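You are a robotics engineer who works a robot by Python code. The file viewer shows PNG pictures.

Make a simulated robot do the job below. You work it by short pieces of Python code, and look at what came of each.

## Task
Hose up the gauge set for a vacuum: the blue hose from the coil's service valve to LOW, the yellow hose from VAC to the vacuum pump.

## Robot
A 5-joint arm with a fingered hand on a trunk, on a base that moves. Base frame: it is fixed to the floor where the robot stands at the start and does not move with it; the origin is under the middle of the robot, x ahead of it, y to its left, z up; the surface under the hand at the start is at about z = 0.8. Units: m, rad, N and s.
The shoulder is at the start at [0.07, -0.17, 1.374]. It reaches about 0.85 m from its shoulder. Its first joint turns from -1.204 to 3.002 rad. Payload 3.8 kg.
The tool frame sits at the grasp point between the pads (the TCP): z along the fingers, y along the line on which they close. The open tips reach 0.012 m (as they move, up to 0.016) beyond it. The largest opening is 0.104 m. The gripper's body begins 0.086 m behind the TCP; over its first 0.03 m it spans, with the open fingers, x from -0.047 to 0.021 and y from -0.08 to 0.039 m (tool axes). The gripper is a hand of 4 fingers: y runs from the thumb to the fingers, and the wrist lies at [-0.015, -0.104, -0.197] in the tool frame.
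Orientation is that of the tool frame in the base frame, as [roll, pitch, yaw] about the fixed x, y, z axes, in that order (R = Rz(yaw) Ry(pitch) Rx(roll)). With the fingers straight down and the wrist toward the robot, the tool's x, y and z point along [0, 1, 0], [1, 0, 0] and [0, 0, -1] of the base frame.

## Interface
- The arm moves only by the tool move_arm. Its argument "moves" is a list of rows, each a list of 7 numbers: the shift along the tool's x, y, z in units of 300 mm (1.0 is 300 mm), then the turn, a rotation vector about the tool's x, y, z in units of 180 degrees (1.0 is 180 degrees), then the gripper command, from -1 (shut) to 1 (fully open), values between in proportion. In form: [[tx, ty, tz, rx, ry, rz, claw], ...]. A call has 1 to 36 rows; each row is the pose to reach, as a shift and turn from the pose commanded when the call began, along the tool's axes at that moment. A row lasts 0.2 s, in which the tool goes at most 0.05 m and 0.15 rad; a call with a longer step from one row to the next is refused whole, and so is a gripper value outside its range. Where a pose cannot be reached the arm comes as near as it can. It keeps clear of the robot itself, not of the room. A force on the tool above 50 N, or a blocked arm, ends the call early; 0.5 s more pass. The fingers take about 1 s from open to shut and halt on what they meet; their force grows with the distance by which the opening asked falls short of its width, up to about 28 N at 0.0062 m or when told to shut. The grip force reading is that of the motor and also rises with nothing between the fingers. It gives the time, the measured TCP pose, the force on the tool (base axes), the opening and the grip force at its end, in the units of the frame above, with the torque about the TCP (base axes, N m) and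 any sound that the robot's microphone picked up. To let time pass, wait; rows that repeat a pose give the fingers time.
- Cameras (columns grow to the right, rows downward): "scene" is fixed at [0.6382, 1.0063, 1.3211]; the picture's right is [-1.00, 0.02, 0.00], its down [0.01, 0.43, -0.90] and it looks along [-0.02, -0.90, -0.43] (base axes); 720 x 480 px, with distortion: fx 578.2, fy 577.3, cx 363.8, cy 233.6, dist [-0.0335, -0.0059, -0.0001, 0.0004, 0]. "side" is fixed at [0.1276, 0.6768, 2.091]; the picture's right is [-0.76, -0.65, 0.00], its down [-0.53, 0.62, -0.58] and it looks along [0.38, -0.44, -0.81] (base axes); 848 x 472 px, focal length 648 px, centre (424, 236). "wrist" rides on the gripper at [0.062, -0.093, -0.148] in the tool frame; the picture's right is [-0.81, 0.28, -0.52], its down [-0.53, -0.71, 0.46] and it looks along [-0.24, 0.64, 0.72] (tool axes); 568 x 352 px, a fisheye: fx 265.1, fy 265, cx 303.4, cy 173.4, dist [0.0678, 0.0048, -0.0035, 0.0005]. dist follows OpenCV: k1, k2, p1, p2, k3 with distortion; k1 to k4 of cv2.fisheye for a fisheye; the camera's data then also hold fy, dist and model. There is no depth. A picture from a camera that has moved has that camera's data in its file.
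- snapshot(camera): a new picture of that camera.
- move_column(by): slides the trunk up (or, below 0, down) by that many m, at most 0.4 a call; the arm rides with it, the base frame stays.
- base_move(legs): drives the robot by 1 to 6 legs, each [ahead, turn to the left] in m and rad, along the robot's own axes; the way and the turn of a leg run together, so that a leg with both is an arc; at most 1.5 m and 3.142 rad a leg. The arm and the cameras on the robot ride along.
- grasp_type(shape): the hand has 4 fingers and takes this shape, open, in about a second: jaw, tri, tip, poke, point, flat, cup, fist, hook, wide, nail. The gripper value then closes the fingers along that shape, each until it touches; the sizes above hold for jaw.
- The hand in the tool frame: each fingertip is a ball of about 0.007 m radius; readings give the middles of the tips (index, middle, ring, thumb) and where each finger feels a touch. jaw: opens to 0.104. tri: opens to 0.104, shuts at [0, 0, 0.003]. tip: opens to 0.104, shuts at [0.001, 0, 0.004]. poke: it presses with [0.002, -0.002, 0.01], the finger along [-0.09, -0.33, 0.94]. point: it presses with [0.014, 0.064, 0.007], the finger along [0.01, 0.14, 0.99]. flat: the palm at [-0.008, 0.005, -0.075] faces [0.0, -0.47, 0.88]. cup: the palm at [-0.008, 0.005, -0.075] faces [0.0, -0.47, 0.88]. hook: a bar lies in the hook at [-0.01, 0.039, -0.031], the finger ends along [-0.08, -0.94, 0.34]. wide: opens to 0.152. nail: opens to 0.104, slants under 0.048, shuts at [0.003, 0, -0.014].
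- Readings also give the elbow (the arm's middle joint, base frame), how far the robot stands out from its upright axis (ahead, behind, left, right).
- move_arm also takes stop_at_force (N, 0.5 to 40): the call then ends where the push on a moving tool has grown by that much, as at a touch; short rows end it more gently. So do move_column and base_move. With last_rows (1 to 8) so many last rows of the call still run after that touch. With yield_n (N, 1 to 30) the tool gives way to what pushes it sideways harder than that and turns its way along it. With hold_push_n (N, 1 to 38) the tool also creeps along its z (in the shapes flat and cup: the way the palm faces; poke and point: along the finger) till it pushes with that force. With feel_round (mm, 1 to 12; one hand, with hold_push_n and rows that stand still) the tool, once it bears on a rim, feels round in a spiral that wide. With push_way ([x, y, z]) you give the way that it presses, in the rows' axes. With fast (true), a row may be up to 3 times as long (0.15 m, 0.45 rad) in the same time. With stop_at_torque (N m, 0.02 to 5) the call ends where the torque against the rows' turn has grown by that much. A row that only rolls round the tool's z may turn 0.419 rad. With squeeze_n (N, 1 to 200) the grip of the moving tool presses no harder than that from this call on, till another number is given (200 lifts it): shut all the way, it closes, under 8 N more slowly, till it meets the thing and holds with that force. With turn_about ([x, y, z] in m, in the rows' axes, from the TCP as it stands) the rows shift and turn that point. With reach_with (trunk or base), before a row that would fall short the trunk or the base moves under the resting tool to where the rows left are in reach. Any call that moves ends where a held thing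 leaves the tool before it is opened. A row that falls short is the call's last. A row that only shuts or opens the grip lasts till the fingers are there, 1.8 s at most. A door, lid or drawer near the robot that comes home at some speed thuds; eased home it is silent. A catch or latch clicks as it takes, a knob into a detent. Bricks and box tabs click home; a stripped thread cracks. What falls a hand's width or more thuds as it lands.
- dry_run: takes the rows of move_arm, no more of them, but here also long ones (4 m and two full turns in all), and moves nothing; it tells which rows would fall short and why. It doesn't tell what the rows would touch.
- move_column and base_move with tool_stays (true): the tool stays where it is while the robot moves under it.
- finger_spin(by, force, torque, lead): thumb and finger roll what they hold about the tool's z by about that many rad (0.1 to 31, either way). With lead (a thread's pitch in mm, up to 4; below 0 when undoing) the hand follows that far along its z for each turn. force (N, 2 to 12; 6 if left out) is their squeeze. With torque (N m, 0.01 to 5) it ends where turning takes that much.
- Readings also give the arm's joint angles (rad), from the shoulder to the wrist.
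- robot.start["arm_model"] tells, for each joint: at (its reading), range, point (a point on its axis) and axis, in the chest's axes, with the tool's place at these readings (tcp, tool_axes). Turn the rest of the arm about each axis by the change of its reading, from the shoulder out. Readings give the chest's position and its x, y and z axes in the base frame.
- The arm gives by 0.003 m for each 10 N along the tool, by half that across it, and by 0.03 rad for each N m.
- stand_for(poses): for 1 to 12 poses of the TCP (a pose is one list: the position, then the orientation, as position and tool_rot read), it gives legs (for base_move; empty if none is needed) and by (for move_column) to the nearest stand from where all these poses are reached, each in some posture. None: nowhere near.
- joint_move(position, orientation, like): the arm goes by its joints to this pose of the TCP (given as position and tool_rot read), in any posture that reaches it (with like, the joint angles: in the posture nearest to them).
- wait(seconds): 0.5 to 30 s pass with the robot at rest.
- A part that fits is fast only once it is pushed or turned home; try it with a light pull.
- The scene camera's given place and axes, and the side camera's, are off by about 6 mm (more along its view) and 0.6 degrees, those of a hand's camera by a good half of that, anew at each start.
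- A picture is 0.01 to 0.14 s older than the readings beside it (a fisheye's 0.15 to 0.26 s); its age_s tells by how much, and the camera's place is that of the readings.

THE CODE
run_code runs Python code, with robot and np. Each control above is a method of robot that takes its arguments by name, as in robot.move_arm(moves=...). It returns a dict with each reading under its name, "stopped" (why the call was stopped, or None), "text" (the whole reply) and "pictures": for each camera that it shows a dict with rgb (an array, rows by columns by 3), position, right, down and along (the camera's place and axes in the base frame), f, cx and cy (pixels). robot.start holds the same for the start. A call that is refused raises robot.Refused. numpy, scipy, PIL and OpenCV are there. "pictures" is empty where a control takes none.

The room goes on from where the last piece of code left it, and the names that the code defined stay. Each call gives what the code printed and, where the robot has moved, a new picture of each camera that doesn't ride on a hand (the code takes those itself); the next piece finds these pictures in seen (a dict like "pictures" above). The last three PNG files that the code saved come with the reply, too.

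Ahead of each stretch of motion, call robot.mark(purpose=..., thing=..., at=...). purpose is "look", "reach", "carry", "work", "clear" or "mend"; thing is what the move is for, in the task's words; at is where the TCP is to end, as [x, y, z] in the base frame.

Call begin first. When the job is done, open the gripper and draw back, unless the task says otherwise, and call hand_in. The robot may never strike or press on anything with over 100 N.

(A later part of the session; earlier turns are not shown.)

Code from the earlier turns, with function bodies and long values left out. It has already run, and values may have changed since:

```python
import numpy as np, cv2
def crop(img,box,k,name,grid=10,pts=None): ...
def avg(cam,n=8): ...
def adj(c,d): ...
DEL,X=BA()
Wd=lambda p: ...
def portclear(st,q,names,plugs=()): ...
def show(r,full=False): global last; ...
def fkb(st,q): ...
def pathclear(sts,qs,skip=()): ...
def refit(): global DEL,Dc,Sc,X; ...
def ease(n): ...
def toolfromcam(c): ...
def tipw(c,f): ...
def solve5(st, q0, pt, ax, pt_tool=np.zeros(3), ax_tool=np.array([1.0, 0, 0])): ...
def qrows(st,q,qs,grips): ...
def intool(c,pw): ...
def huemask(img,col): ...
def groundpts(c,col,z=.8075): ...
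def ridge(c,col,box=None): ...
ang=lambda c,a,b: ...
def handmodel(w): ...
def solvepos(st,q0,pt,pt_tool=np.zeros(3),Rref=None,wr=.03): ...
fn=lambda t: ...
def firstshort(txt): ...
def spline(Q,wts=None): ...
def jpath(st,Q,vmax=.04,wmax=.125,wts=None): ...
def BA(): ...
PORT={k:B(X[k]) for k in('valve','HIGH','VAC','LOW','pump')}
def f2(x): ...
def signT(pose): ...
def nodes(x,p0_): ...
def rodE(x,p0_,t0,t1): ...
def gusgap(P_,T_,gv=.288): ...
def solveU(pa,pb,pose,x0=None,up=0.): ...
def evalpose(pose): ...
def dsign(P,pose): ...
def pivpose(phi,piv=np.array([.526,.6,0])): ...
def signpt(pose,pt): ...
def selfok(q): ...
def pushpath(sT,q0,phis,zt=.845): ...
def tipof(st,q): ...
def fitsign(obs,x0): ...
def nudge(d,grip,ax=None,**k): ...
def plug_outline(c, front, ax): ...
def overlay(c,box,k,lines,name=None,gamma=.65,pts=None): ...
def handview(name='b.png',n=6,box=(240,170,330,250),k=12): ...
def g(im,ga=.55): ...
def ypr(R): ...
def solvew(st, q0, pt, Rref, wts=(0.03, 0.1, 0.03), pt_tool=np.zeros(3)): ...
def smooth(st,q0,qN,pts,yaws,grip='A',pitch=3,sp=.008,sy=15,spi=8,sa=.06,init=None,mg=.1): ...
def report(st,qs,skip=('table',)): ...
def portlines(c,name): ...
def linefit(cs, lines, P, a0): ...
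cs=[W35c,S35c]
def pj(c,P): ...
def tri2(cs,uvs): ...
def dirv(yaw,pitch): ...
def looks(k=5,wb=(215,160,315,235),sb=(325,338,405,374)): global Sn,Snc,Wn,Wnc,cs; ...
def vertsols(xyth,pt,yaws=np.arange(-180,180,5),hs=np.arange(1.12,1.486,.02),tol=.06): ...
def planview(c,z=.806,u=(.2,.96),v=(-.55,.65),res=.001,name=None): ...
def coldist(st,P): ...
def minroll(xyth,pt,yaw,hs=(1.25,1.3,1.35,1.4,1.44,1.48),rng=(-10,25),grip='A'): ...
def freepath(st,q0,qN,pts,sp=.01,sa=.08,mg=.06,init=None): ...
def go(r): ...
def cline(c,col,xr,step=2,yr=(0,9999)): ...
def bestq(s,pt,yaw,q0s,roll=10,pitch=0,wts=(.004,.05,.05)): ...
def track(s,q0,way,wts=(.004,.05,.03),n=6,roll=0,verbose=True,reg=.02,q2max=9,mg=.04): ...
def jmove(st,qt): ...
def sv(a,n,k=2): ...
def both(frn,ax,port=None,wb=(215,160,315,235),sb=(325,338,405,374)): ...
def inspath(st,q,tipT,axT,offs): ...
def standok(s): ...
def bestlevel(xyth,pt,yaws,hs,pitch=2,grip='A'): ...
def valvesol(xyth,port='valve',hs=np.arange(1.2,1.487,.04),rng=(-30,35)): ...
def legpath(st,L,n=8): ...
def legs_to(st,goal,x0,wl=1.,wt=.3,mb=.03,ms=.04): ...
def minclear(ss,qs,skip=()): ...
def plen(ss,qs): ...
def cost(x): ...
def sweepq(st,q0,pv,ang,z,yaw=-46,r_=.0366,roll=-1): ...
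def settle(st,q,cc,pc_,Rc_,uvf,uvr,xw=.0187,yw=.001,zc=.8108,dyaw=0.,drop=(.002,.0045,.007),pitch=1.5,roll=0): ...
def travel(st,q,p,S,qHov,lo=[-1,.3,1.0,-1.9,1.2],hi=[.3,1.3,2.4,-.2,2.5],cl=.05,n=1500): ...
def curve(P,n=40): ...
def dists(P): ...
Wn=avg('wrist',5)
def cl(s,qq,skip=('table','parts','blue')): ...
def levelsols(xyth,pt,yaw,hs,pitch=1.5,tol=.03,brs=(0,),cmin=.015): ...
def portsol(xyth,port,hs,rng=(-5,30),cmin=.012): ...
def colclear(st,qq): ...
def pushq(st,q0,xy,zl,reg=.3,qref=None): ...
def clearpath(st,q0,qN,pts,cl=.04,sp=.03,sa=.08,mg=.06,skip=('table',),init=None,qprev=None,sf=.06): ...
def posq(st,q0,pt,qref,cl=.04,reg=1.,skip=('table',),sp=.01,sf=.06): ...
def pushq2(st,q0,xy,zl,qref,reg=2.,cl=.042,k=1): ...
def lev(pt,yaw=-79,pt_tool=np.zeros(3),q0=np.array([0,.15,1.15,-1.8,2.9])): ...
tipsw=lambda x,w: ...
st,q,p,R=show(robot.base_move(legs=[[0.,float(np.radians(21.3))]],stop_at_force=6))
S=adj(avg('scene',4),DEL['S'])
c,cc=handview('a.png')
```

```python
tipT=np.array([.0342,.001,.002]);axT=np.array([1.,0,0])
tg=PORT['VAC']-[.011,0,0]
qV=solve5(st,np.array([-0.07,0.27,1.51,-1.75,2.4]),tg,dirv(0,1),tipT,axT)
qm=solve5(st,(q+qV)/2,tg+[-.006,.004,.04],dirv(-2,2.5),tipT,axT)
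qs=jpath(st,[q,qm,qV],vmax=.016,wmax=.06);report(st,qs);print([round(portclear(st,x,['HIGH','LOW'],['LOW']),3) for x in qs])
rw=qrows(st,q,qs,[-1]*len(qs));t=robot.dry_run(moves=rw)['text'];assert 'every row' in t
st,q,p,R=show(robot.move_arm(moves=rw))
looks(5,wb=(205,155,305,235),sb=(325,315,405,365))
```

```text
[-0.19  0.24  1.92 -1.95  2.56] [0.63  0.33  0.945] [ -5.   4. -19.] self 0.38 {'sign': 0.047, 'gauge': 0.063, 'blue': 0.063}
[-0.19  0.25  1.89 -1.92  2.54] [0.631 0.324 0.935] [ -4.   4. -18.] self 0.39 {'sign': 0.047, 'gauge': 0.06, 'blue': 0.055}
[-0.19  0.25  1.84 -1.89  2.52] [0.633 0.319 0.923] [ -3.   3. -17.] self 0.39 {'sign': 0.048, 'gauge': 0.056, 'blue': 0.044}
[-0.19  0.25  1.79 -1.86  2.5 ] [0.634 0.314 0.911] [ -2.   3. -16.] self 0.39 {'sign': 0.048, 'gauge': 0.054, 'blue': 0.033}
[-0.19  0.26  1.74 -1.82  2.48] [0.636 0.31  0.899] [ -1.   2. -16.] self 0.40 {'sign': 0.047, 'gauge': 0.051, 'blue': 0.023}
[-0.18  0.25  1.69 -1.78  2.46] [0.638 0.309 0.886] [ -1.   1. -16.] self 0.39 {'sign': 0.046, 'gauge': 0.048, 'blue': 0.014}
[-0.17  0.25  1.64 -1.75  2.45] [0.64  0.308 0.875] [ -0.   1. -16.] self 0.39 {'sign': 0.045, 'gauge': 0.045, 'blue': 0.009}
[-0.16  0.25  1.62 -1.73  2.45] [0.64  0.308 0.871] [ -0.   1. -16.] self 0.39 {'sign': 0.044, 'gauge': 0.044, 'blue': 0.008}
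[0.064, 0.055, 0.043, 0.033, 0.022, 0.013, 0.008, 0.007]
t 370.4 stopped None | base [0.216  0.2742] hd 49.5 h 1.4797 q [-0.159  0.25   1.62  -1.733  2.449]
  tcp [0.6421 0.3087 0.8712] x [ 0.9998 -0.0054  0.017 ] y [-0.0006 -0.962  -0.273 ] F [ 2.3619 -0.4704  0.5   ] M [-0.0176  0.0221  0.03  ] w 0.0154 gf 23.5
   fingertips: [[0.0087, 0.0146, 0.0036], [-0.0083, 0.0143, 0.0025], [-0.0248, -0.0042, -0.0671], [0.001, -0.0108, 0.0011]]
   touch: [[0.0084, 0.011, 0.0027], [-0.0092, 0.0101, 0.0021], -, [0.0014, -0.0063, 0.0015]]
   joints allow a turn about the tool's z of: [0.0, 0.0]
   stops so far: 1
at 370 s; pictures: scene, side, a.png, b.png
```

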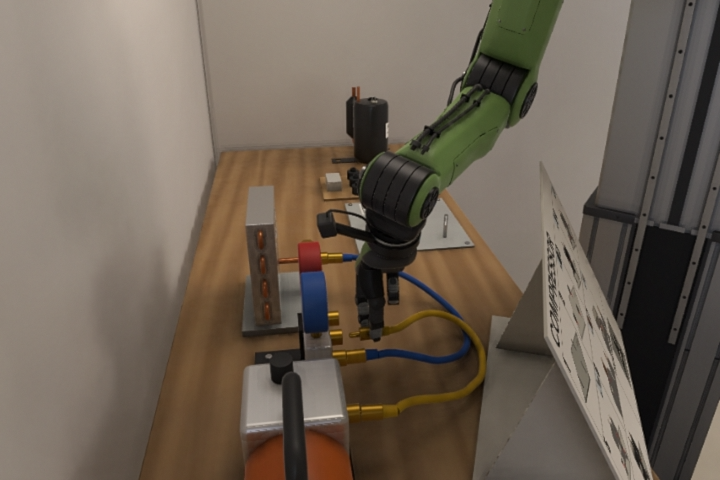

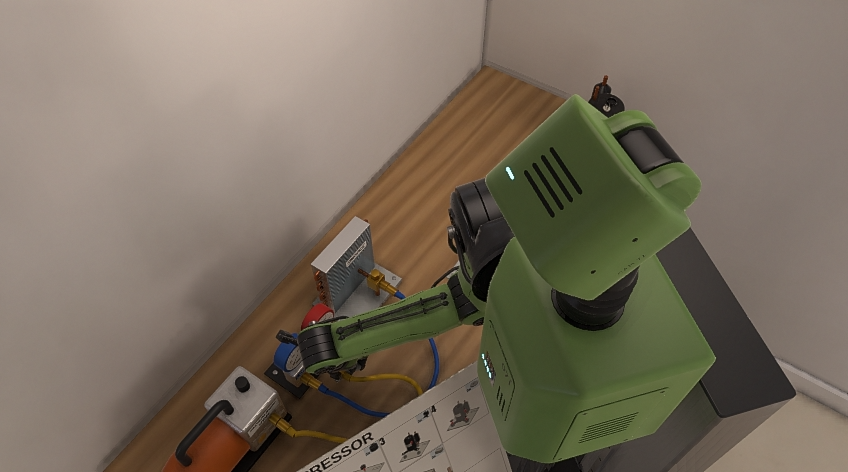

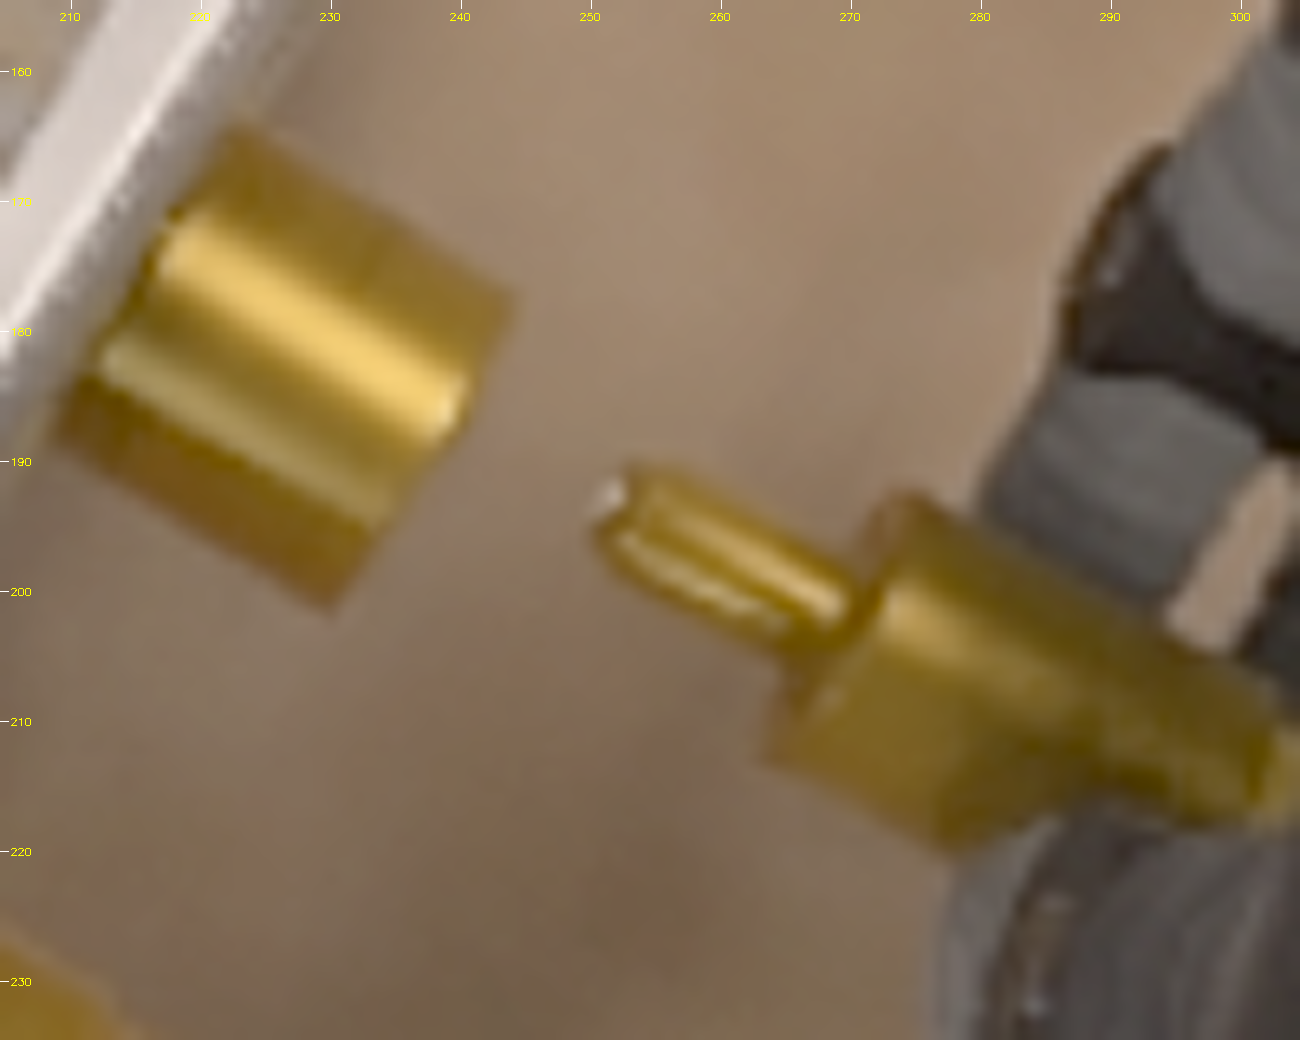

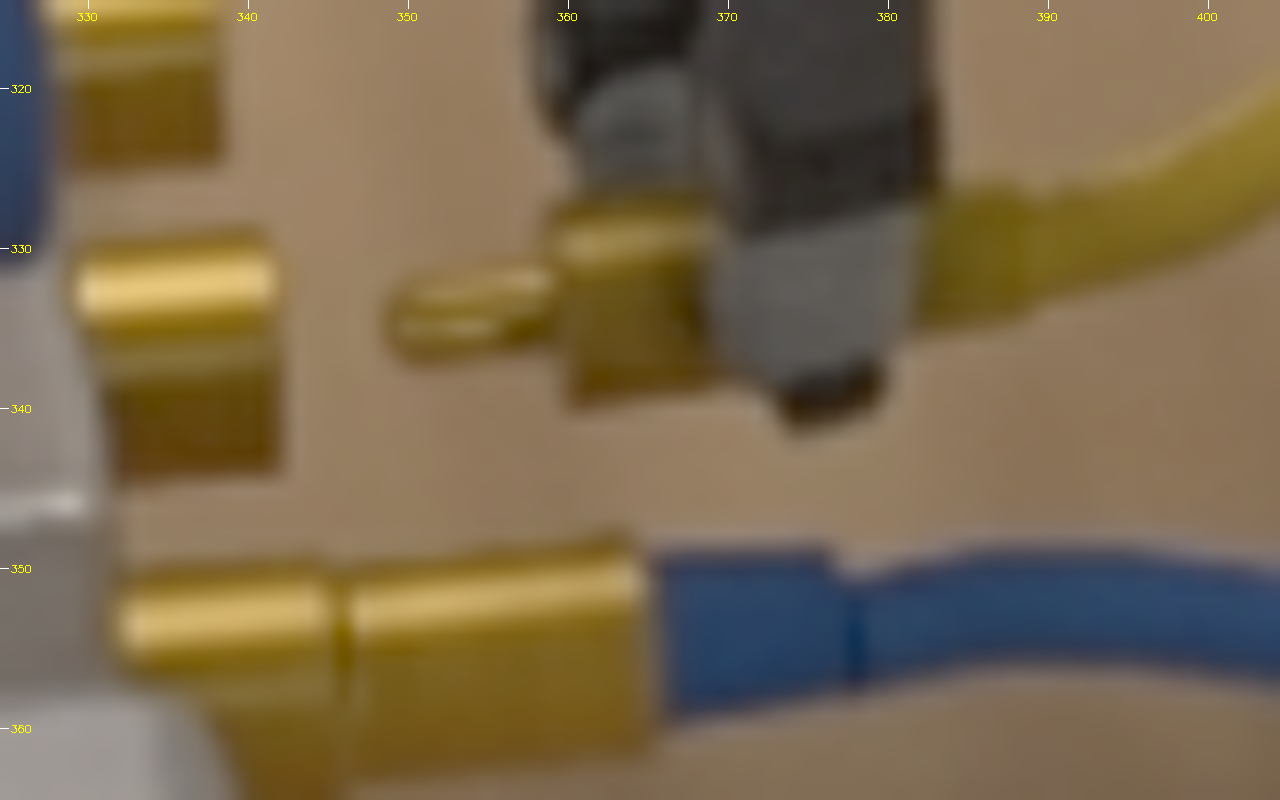

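```python
port,r1=tri2(cs,[(237.2,189.5),(342,336.4)]);tip,r2=tri2(cs,[(251.3,193.6),(348.8,334.6)]);frn,r3=tri2(cs,[(268.4,202.6),(359.5,333.5)])
print(port,r1,tip,r2,frn,r3,'tip-port',tip-port,'front-port',frn-port)
a=linefit(cs,[.52,-.107],frn,[0,0]);ap=linefit(cs,[.617,-.04],port,[0,0]);print('plug yaw,pitch',a,'port',ap,'hand',ypr(fkb(st,q)[1]))
ax=dirv(*a);both(frn,ax,port,wb=(205,155,305,235),sb=(325,315,405,365))
```

```text
[0.6864 0.3097 0.8704] [ 0.3   0.21 -0.7   0.06] [0.6767 0.3069 0.8703] [ 0.14  0.09 -0.31  0.05] [0.6629 0.3058 0.8696] [ 0.29  0.15 -0.58  0.15] tip-port [-0.0097 -0.0028 -0.0002] front-port [-0.0236 -0.0038 -0.0008]
plug yaw,pitch [4.0269 1.6874] port [0.8173 3.9791] hand [ -0.2574   1.0542 -15.8826]
at 370 s; pictures: a.png, b.png
```

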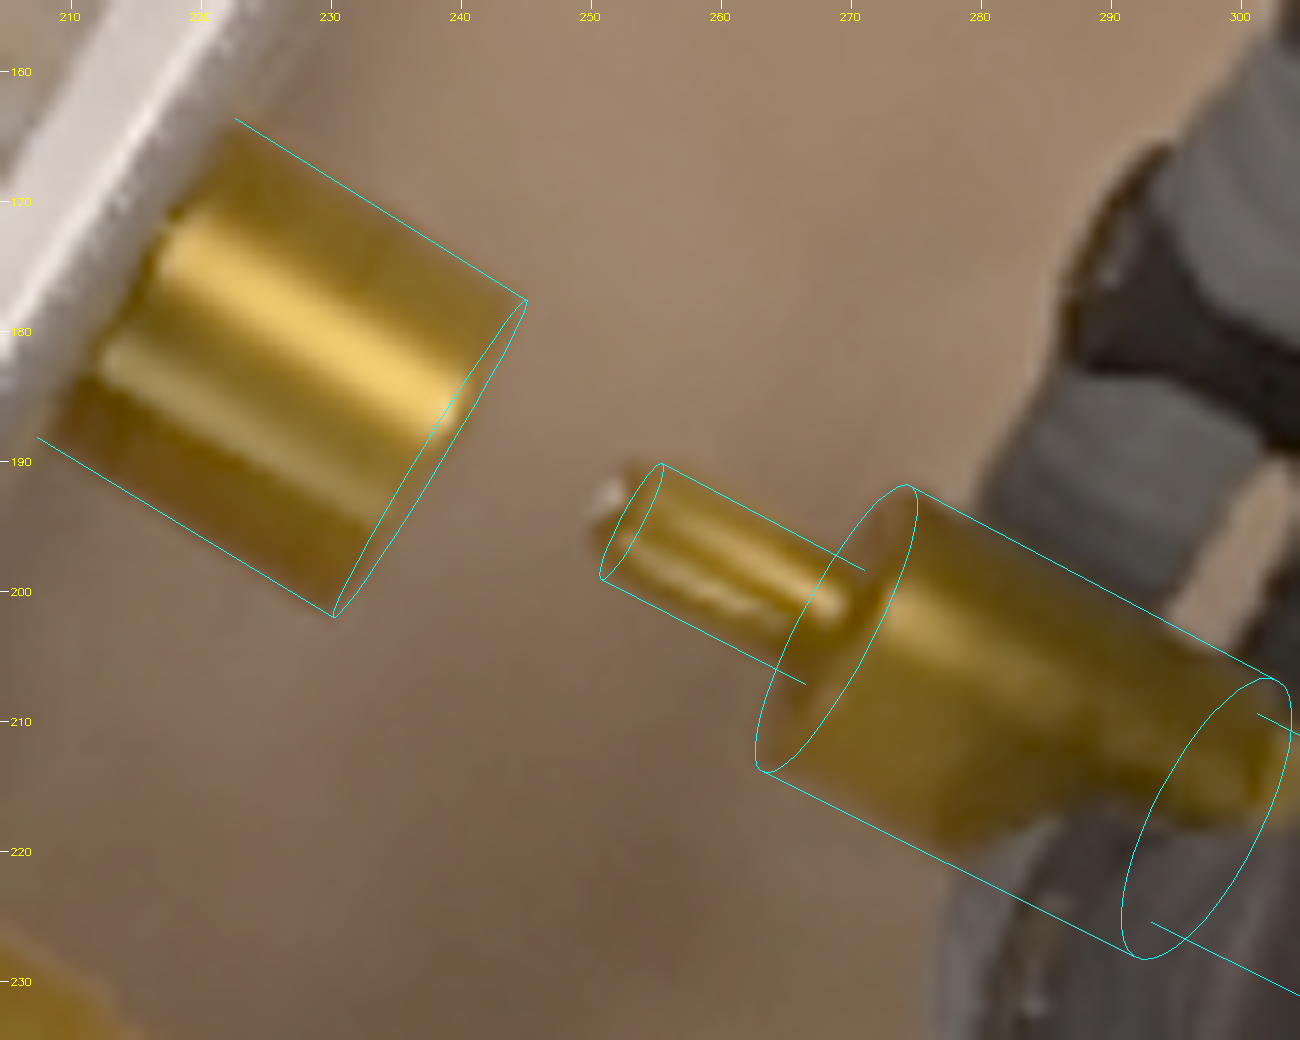

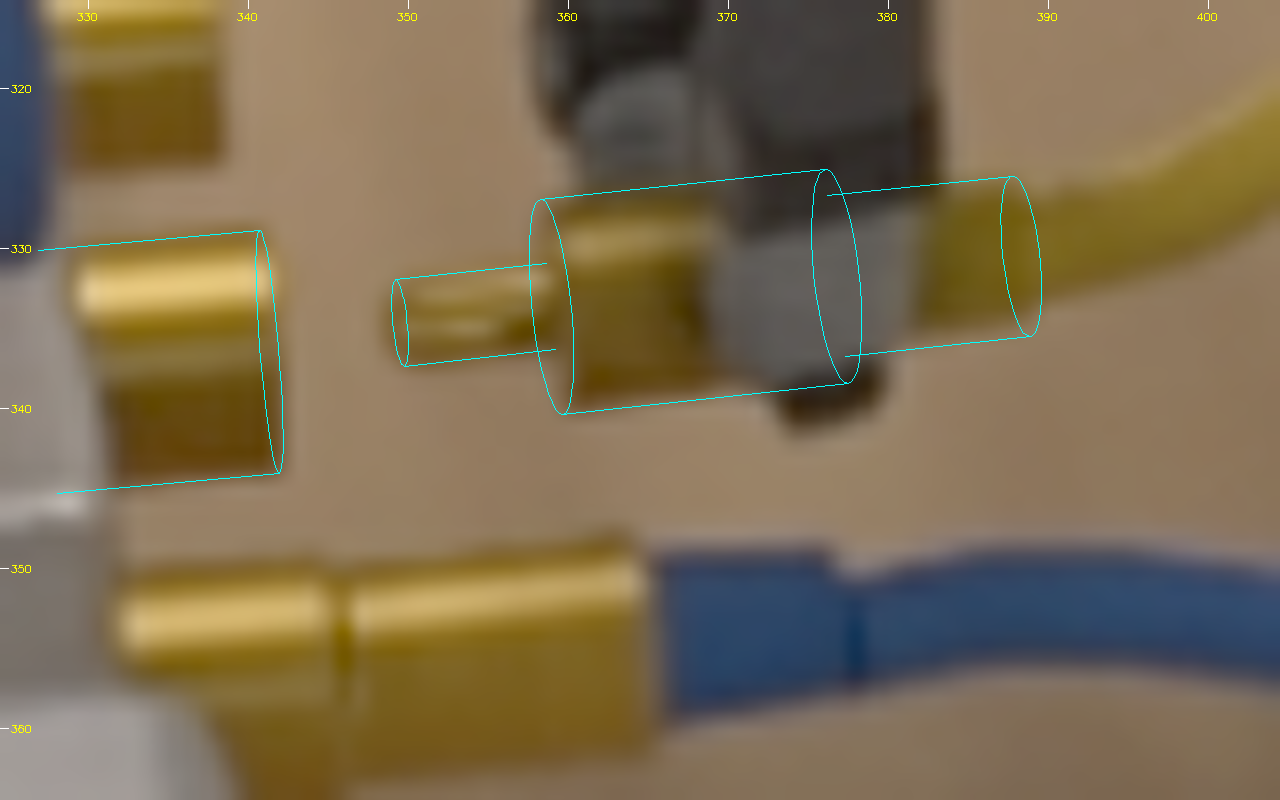

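```python
pc_,Rc_=toolfromcam(Wn);pm,Rm=fkb(st,q)
tipT=Rc_.T@(Wd(tip)-pc_);axT=Rm.T@dirv(3.9,.9);print(tipT,axT)
t0=pm+Rm@tipT
qs=[solve5(st,q,t0+np.array([.0028,.0014,.0001]),dirv(2,.6),tipT,axT),solve5(st,q,t0+np.array([.0055,.0028,.0002]),dirv(0,.3),tipT,axT)]
report(st,qs)
st,q,p,R=show(robot.move_arm(moves=qrows(st,q,qs,[-1,-1]),stop_at_force=5))
looks(5,wb=(205,155,305,235),sb=(325,315,405,365))
```

```text
[0.0349 0.0004 0.0024] [ 0.9974 -0.069   0.0224]
[-0.13  0.25  1.6  -1.75  2.47] [0.644 0.311 0.873] [ -2.   1. -15.] self 0.39 {'sign': 0.045, 'gauge': 0.04, 'blue': 0.005}
[-0.11  0.24  1.57 -1.77  2.5 ] [0.647 0.314 0.873] [ -4.   1. -14.] self 0.38 {'sign': 0.044, 'gauge': 0.037, 'blue': 0.003}
t 371.3 stopped None | base [0.216  0.2743] hd 49.5 h 1.4797 q [-0.113  0.243  1.576 -1.773  2.494]
  tcp [0.647  0.3131 0.8726] x [ 0.9978 -0.0664  0.009 ] y [-0.0621 -0.9665 -0.2489] F [ 1.3457 -0.5559  0.3   ] M [0.0221 0.0176 0.04  ] w 0.0154 gf 24.2
   fingertips: [[0.0087, 0.0146, 0.0036], [-0.0083, 0.0143, 0.0025], [-0.0248, -0.0042, -0.0671], [0.001, -0.0108, 0.0011]]
   touch: [[0.0094, 0.0107, 0.0032], [-0.0089, 0.0096, 0.0033], -, [0.0011, -0.0057, 0.0025]]
   joints allow a turn about the tool's z of: [0.0, 0.0]
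   stops so far: 1
at 371 s; pictures: scene, side, a.png, b.png
```

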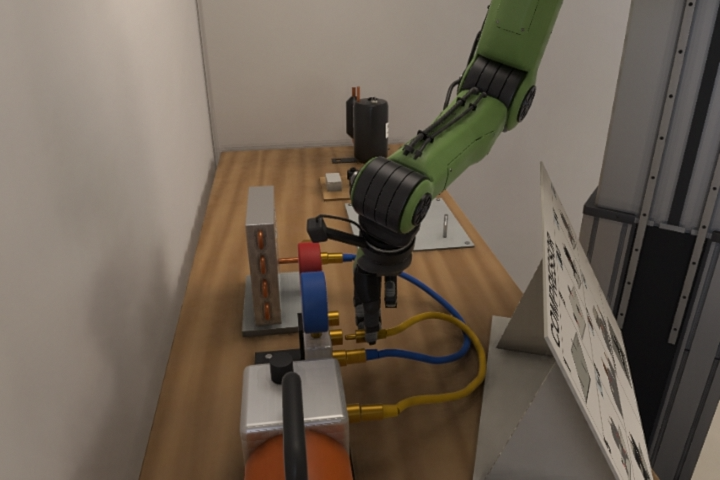

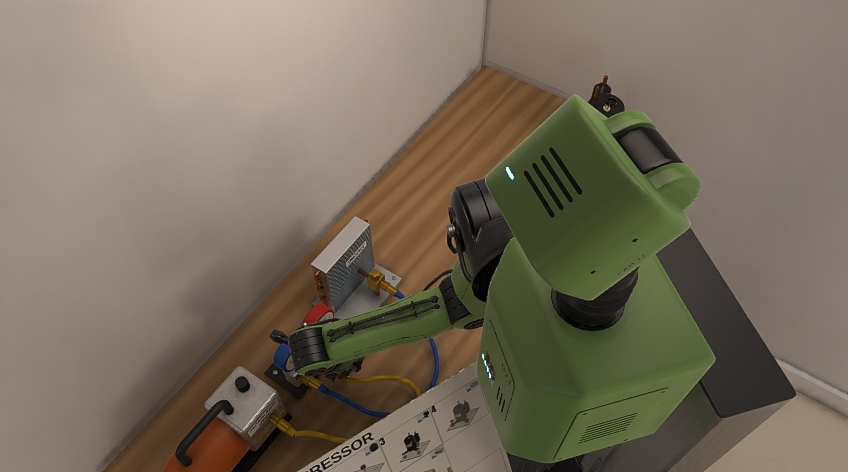

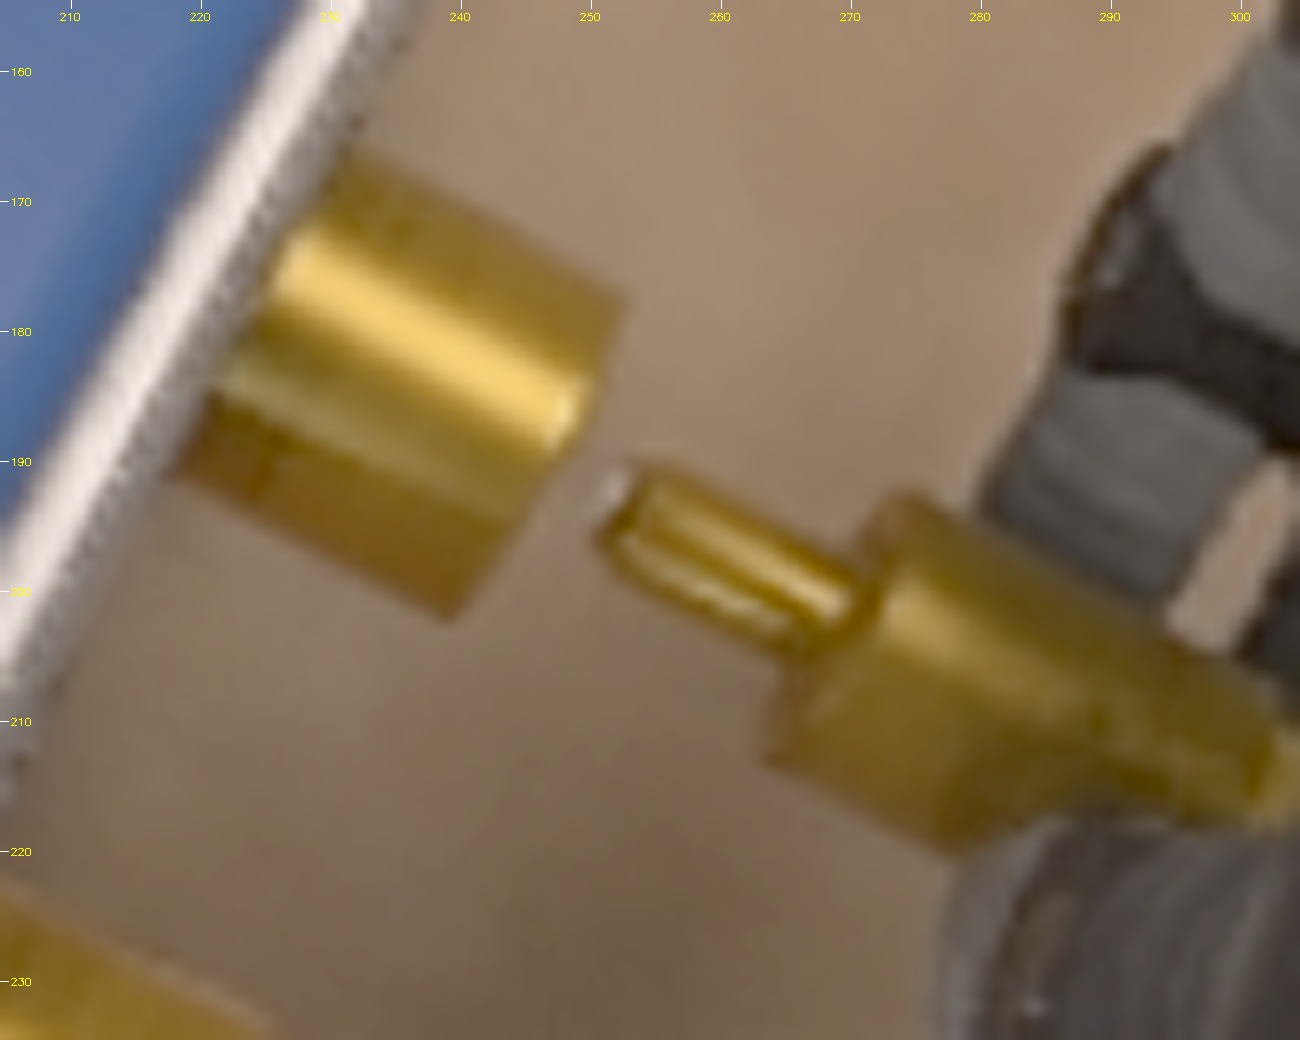

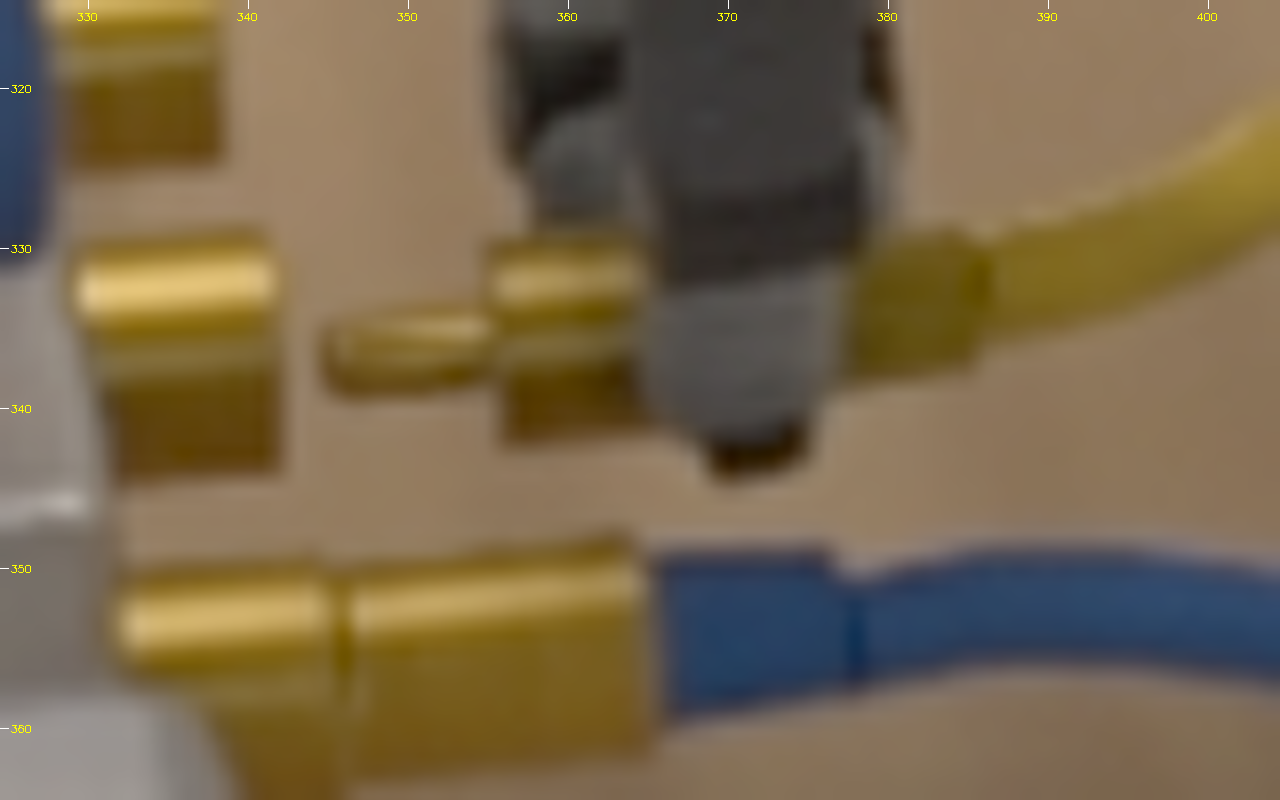

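```python
port,r1=tri2(cs,[(246,190.1),(342,336.4)]);tip,r2=tri2(cs,[(251.6,193.6),(345,336.7)]);frn,r3=tri2(cs,[(268.4,202.6),(355.5,335.9)])
d=port-tip;print(d,port-frn)
qs=inspath(st,q,tipT,axT,[(x,d[1],d[2]) for x in(.003,.006,.009,.012)])
robot.mark(purpose='work',thing='yellow hose (push plug into VAC)',at=[float(x) for x in Wd(PORT['VAC']-[.02,0,0])])
st,q,p,R=show(robot.move_arm(moves=qrows(st,q,qs,[-1]*4),stop_at_force=7))
looks(4,wb=(205,155,305,235),sb=(325,315,405,365))
```

```text
[ 0.0045 -0.0001  0.0007] [ 0.0181 -0.0002  0.0008]
t 372.6 stopped None | base [0.2156 0.2741] hd 49.5 h 1.4797 q [-0.08   0.255  1.538 -1.782  2.485]
  tcp [0.6578 0.3144 0.8734] x [ 0.9976 -0.0694  0.008 ] y [-0.0657 -0.9706 -0.2315] F [-2.0802 -1.474  -0.1   ] M [-0.0088  0.0111 -0.02  ] w 0.0155 gf 24.1
   fingertips: [[0.0087, 0.0146, 0.0036], [-0.0083, 0.0143, 0.0025], [-0.0248, -0.0042, -0.0671], [0.0, -0.0111, 0.0011]]
   touch: [[0.0082, 0.0111, 0.003], [-0.0092, 0.0105, 0.0031], -, [0.0001, -0.0061, 0.0029]]
   joints allow a turn about the tool's z of: [0.0, 0.0]
   stops so far: 1
at 373 s; pictures: scene, side, a.png, b.png
```

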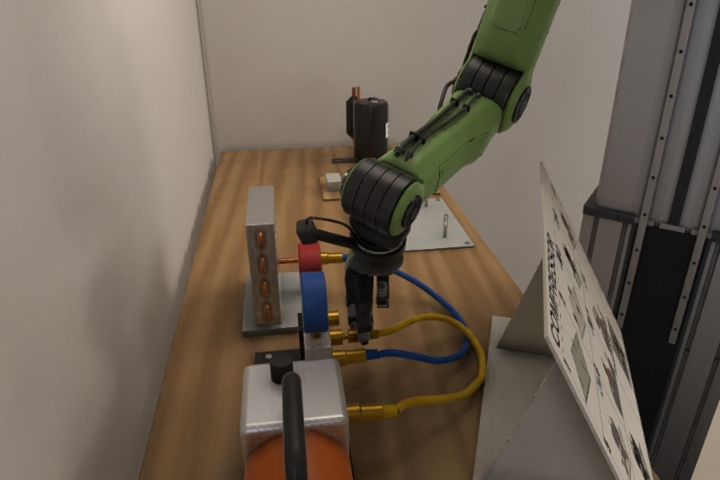

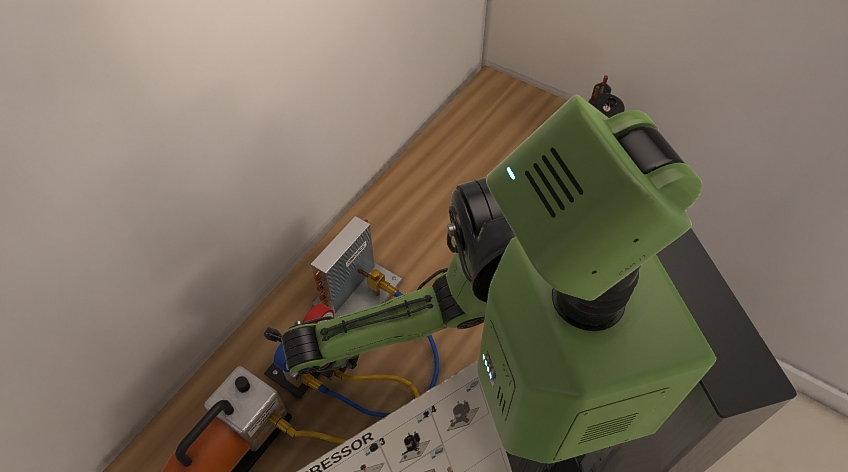

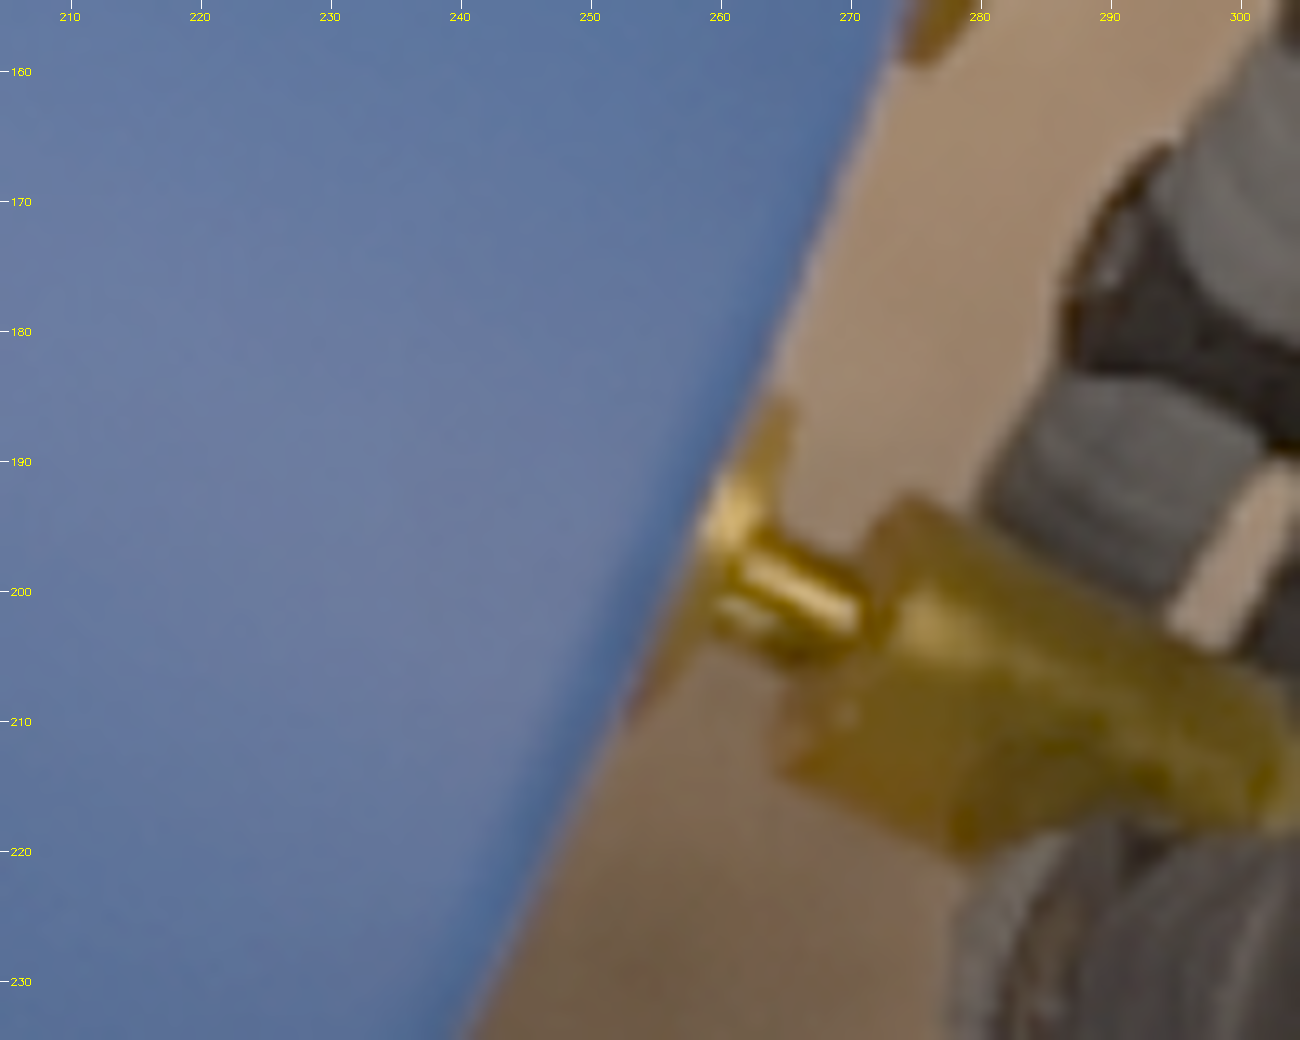

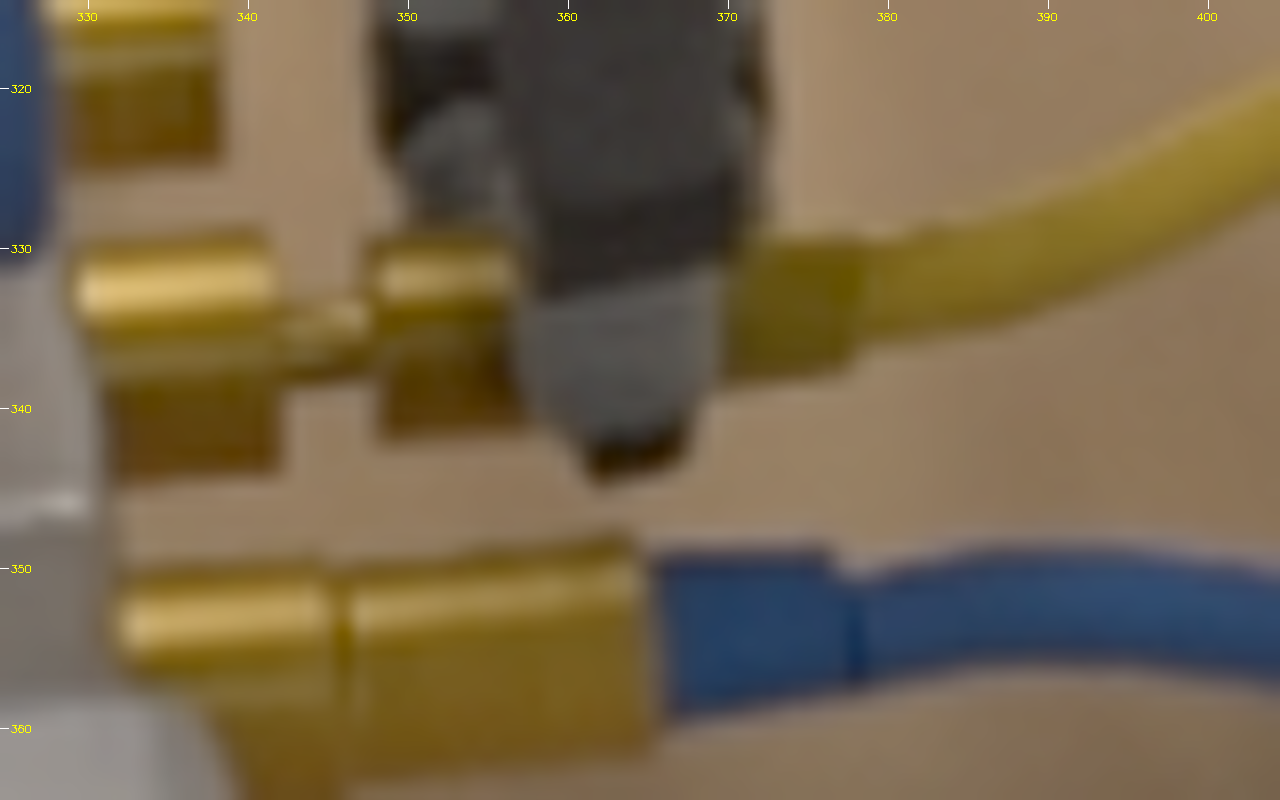

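```python
qs=inspath(st,q,tipT,axT,[(x,-.0006,0) for x in(.003,.006,.009,.012,.015,.018)])
st,q,p,R=show(robot.move_arm(moves=qrows(st,q,qs,[-1]*6),stop_at_force=20))
looks(4,wb=(205,155,305,235),sb=(325,315,405,365))
```

```text
t 374.2 stopped None | base [0.2111 0.2744] hd 49.5 h 1.4796 q [-0.042  0.267  1.484 -1.785  2.468]
  tcp [0.6688 0.3124 0.8743] x [ 0.9977 -0.0674  0.004 ] y [-0.065  -0.9751 -0.212 ] F [-15.6268  -0.2325  -1.8   ] M [-0.023  0.063 -0.11 ] w 0.0159 gf 23.6
   fingertips: [[0.0074, 0.0151, 0.003], [-0.0098, 0.0149, 0.0035], [-0.0248, -0.0042, -0.0671], [-0.0032, -0.0098, 0.0005]]
   touch: [[0.0073, 0.0115, 0.0031], [-0.008, 0.0122, 0.0026], -, [-0.0019, -0.0063, 0.0008]]
   joints allow a turn about the tool's z of: [0.0, 0.0]
   heard: snap
   stops so far: 1
at 374 s; pictures: scene, side, a.png, b.png
```

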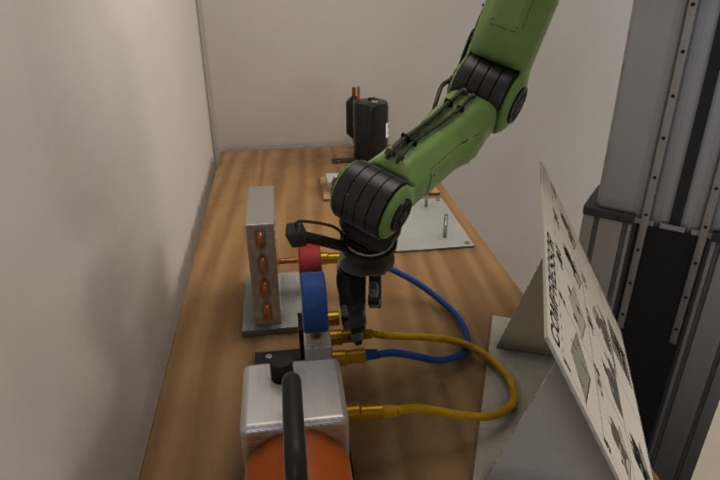

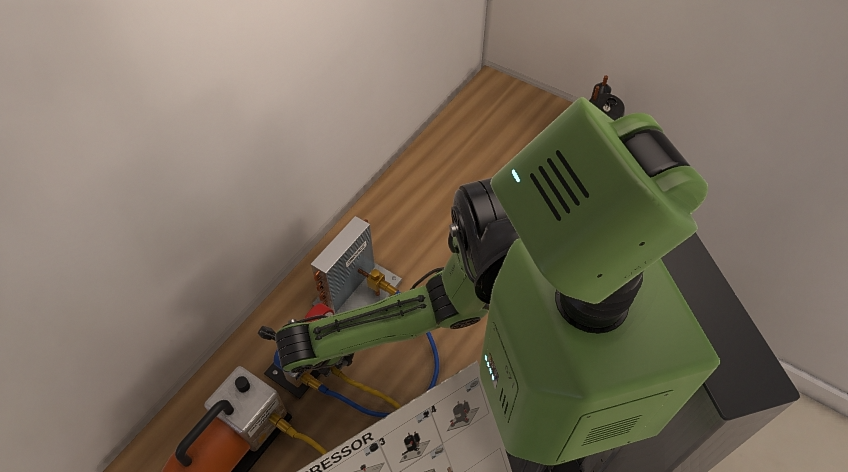

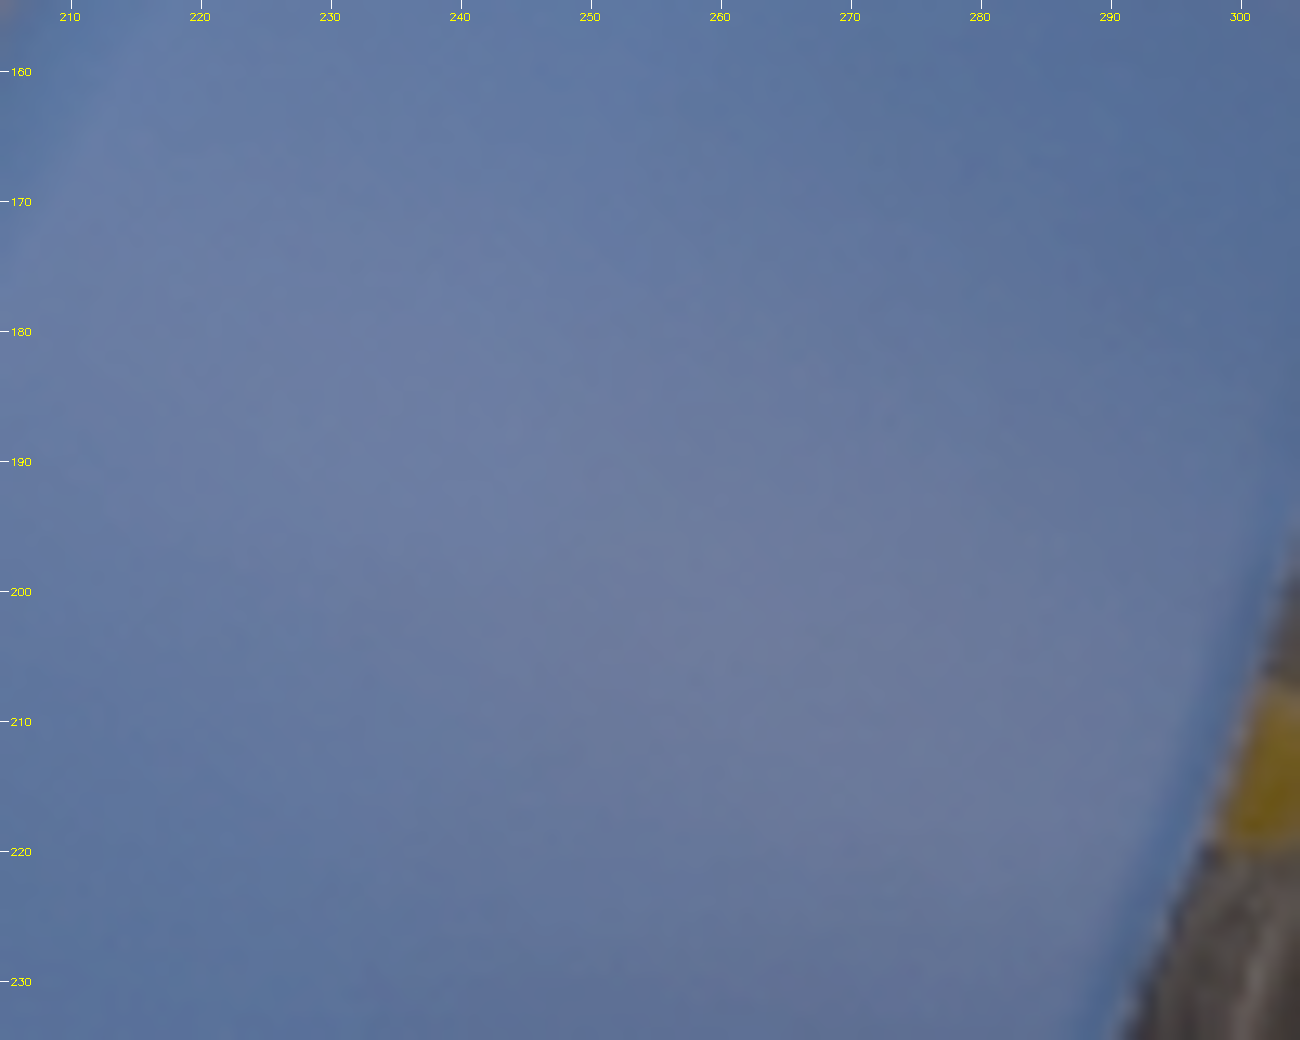

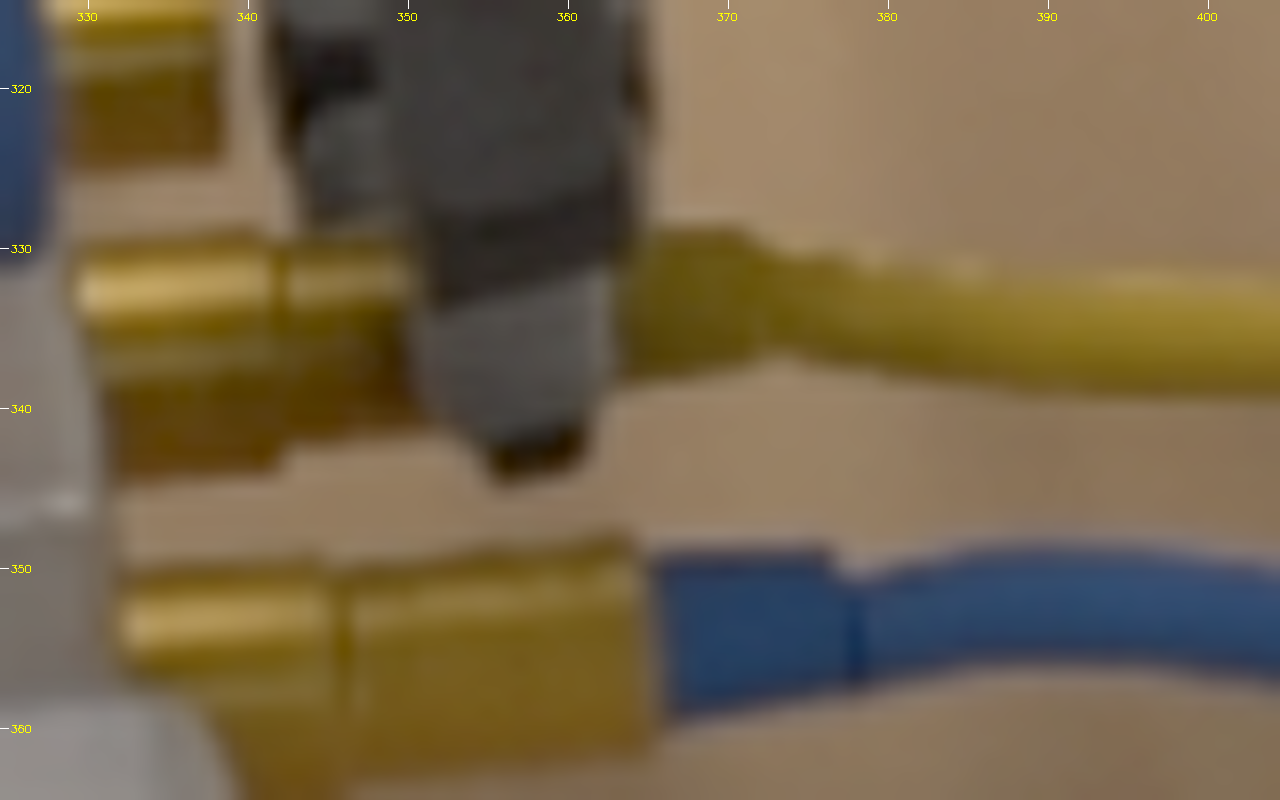

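```python
qs=inspath(st,q,tipT,axT,[(x,0,0) for x in(-.005,-.010,-.014,-.014,-.014)])
st,q,p,R=show(robot.move_arm(moves=qrows(st,q,qs,[-1]*5)))
S=adj(avg('scene',5),DEL['S']);crop(g(S['rgb'],.6),(325,315,405,365),16,'b.png');
```

```text
t 375.5 stopped None | base [0.2173 0.275 ] hd 49.5 h 1.4816 q [-0.07   0.262  1.527 -1.78   2.48 ]
  tcp [0.6636 0.3119 0.8747] x [ 0.9978 -0.0654  0.01  ] y [-0.0614 -0.9714 -0.2295] F [ 3.7781  0.4754 -2.    ] M [ 0.0099 -0.0011  0.1   ] w 0.0159 gf 23.8
   mean force: [3.8, 0.38, -2.51]
   fingertips: [[0.0086, 0.0148, 0.0023], [-0.0094, 0.0136, 0.003], [-0.0248, -0.0042, -0.0671], [0.0007, -0.0108, 0.0009]]
   touch: [[0.0076, 0.0108, 0.0026], [-0.0096, 0.01, 0.003], -, [0.0002, -0.006, 0.0013]]
   joints allow a turn about the tool's z of: [0.0, 0.0]
   stops so far: 1
at 376 s; pictures: scene, side, b.png
```

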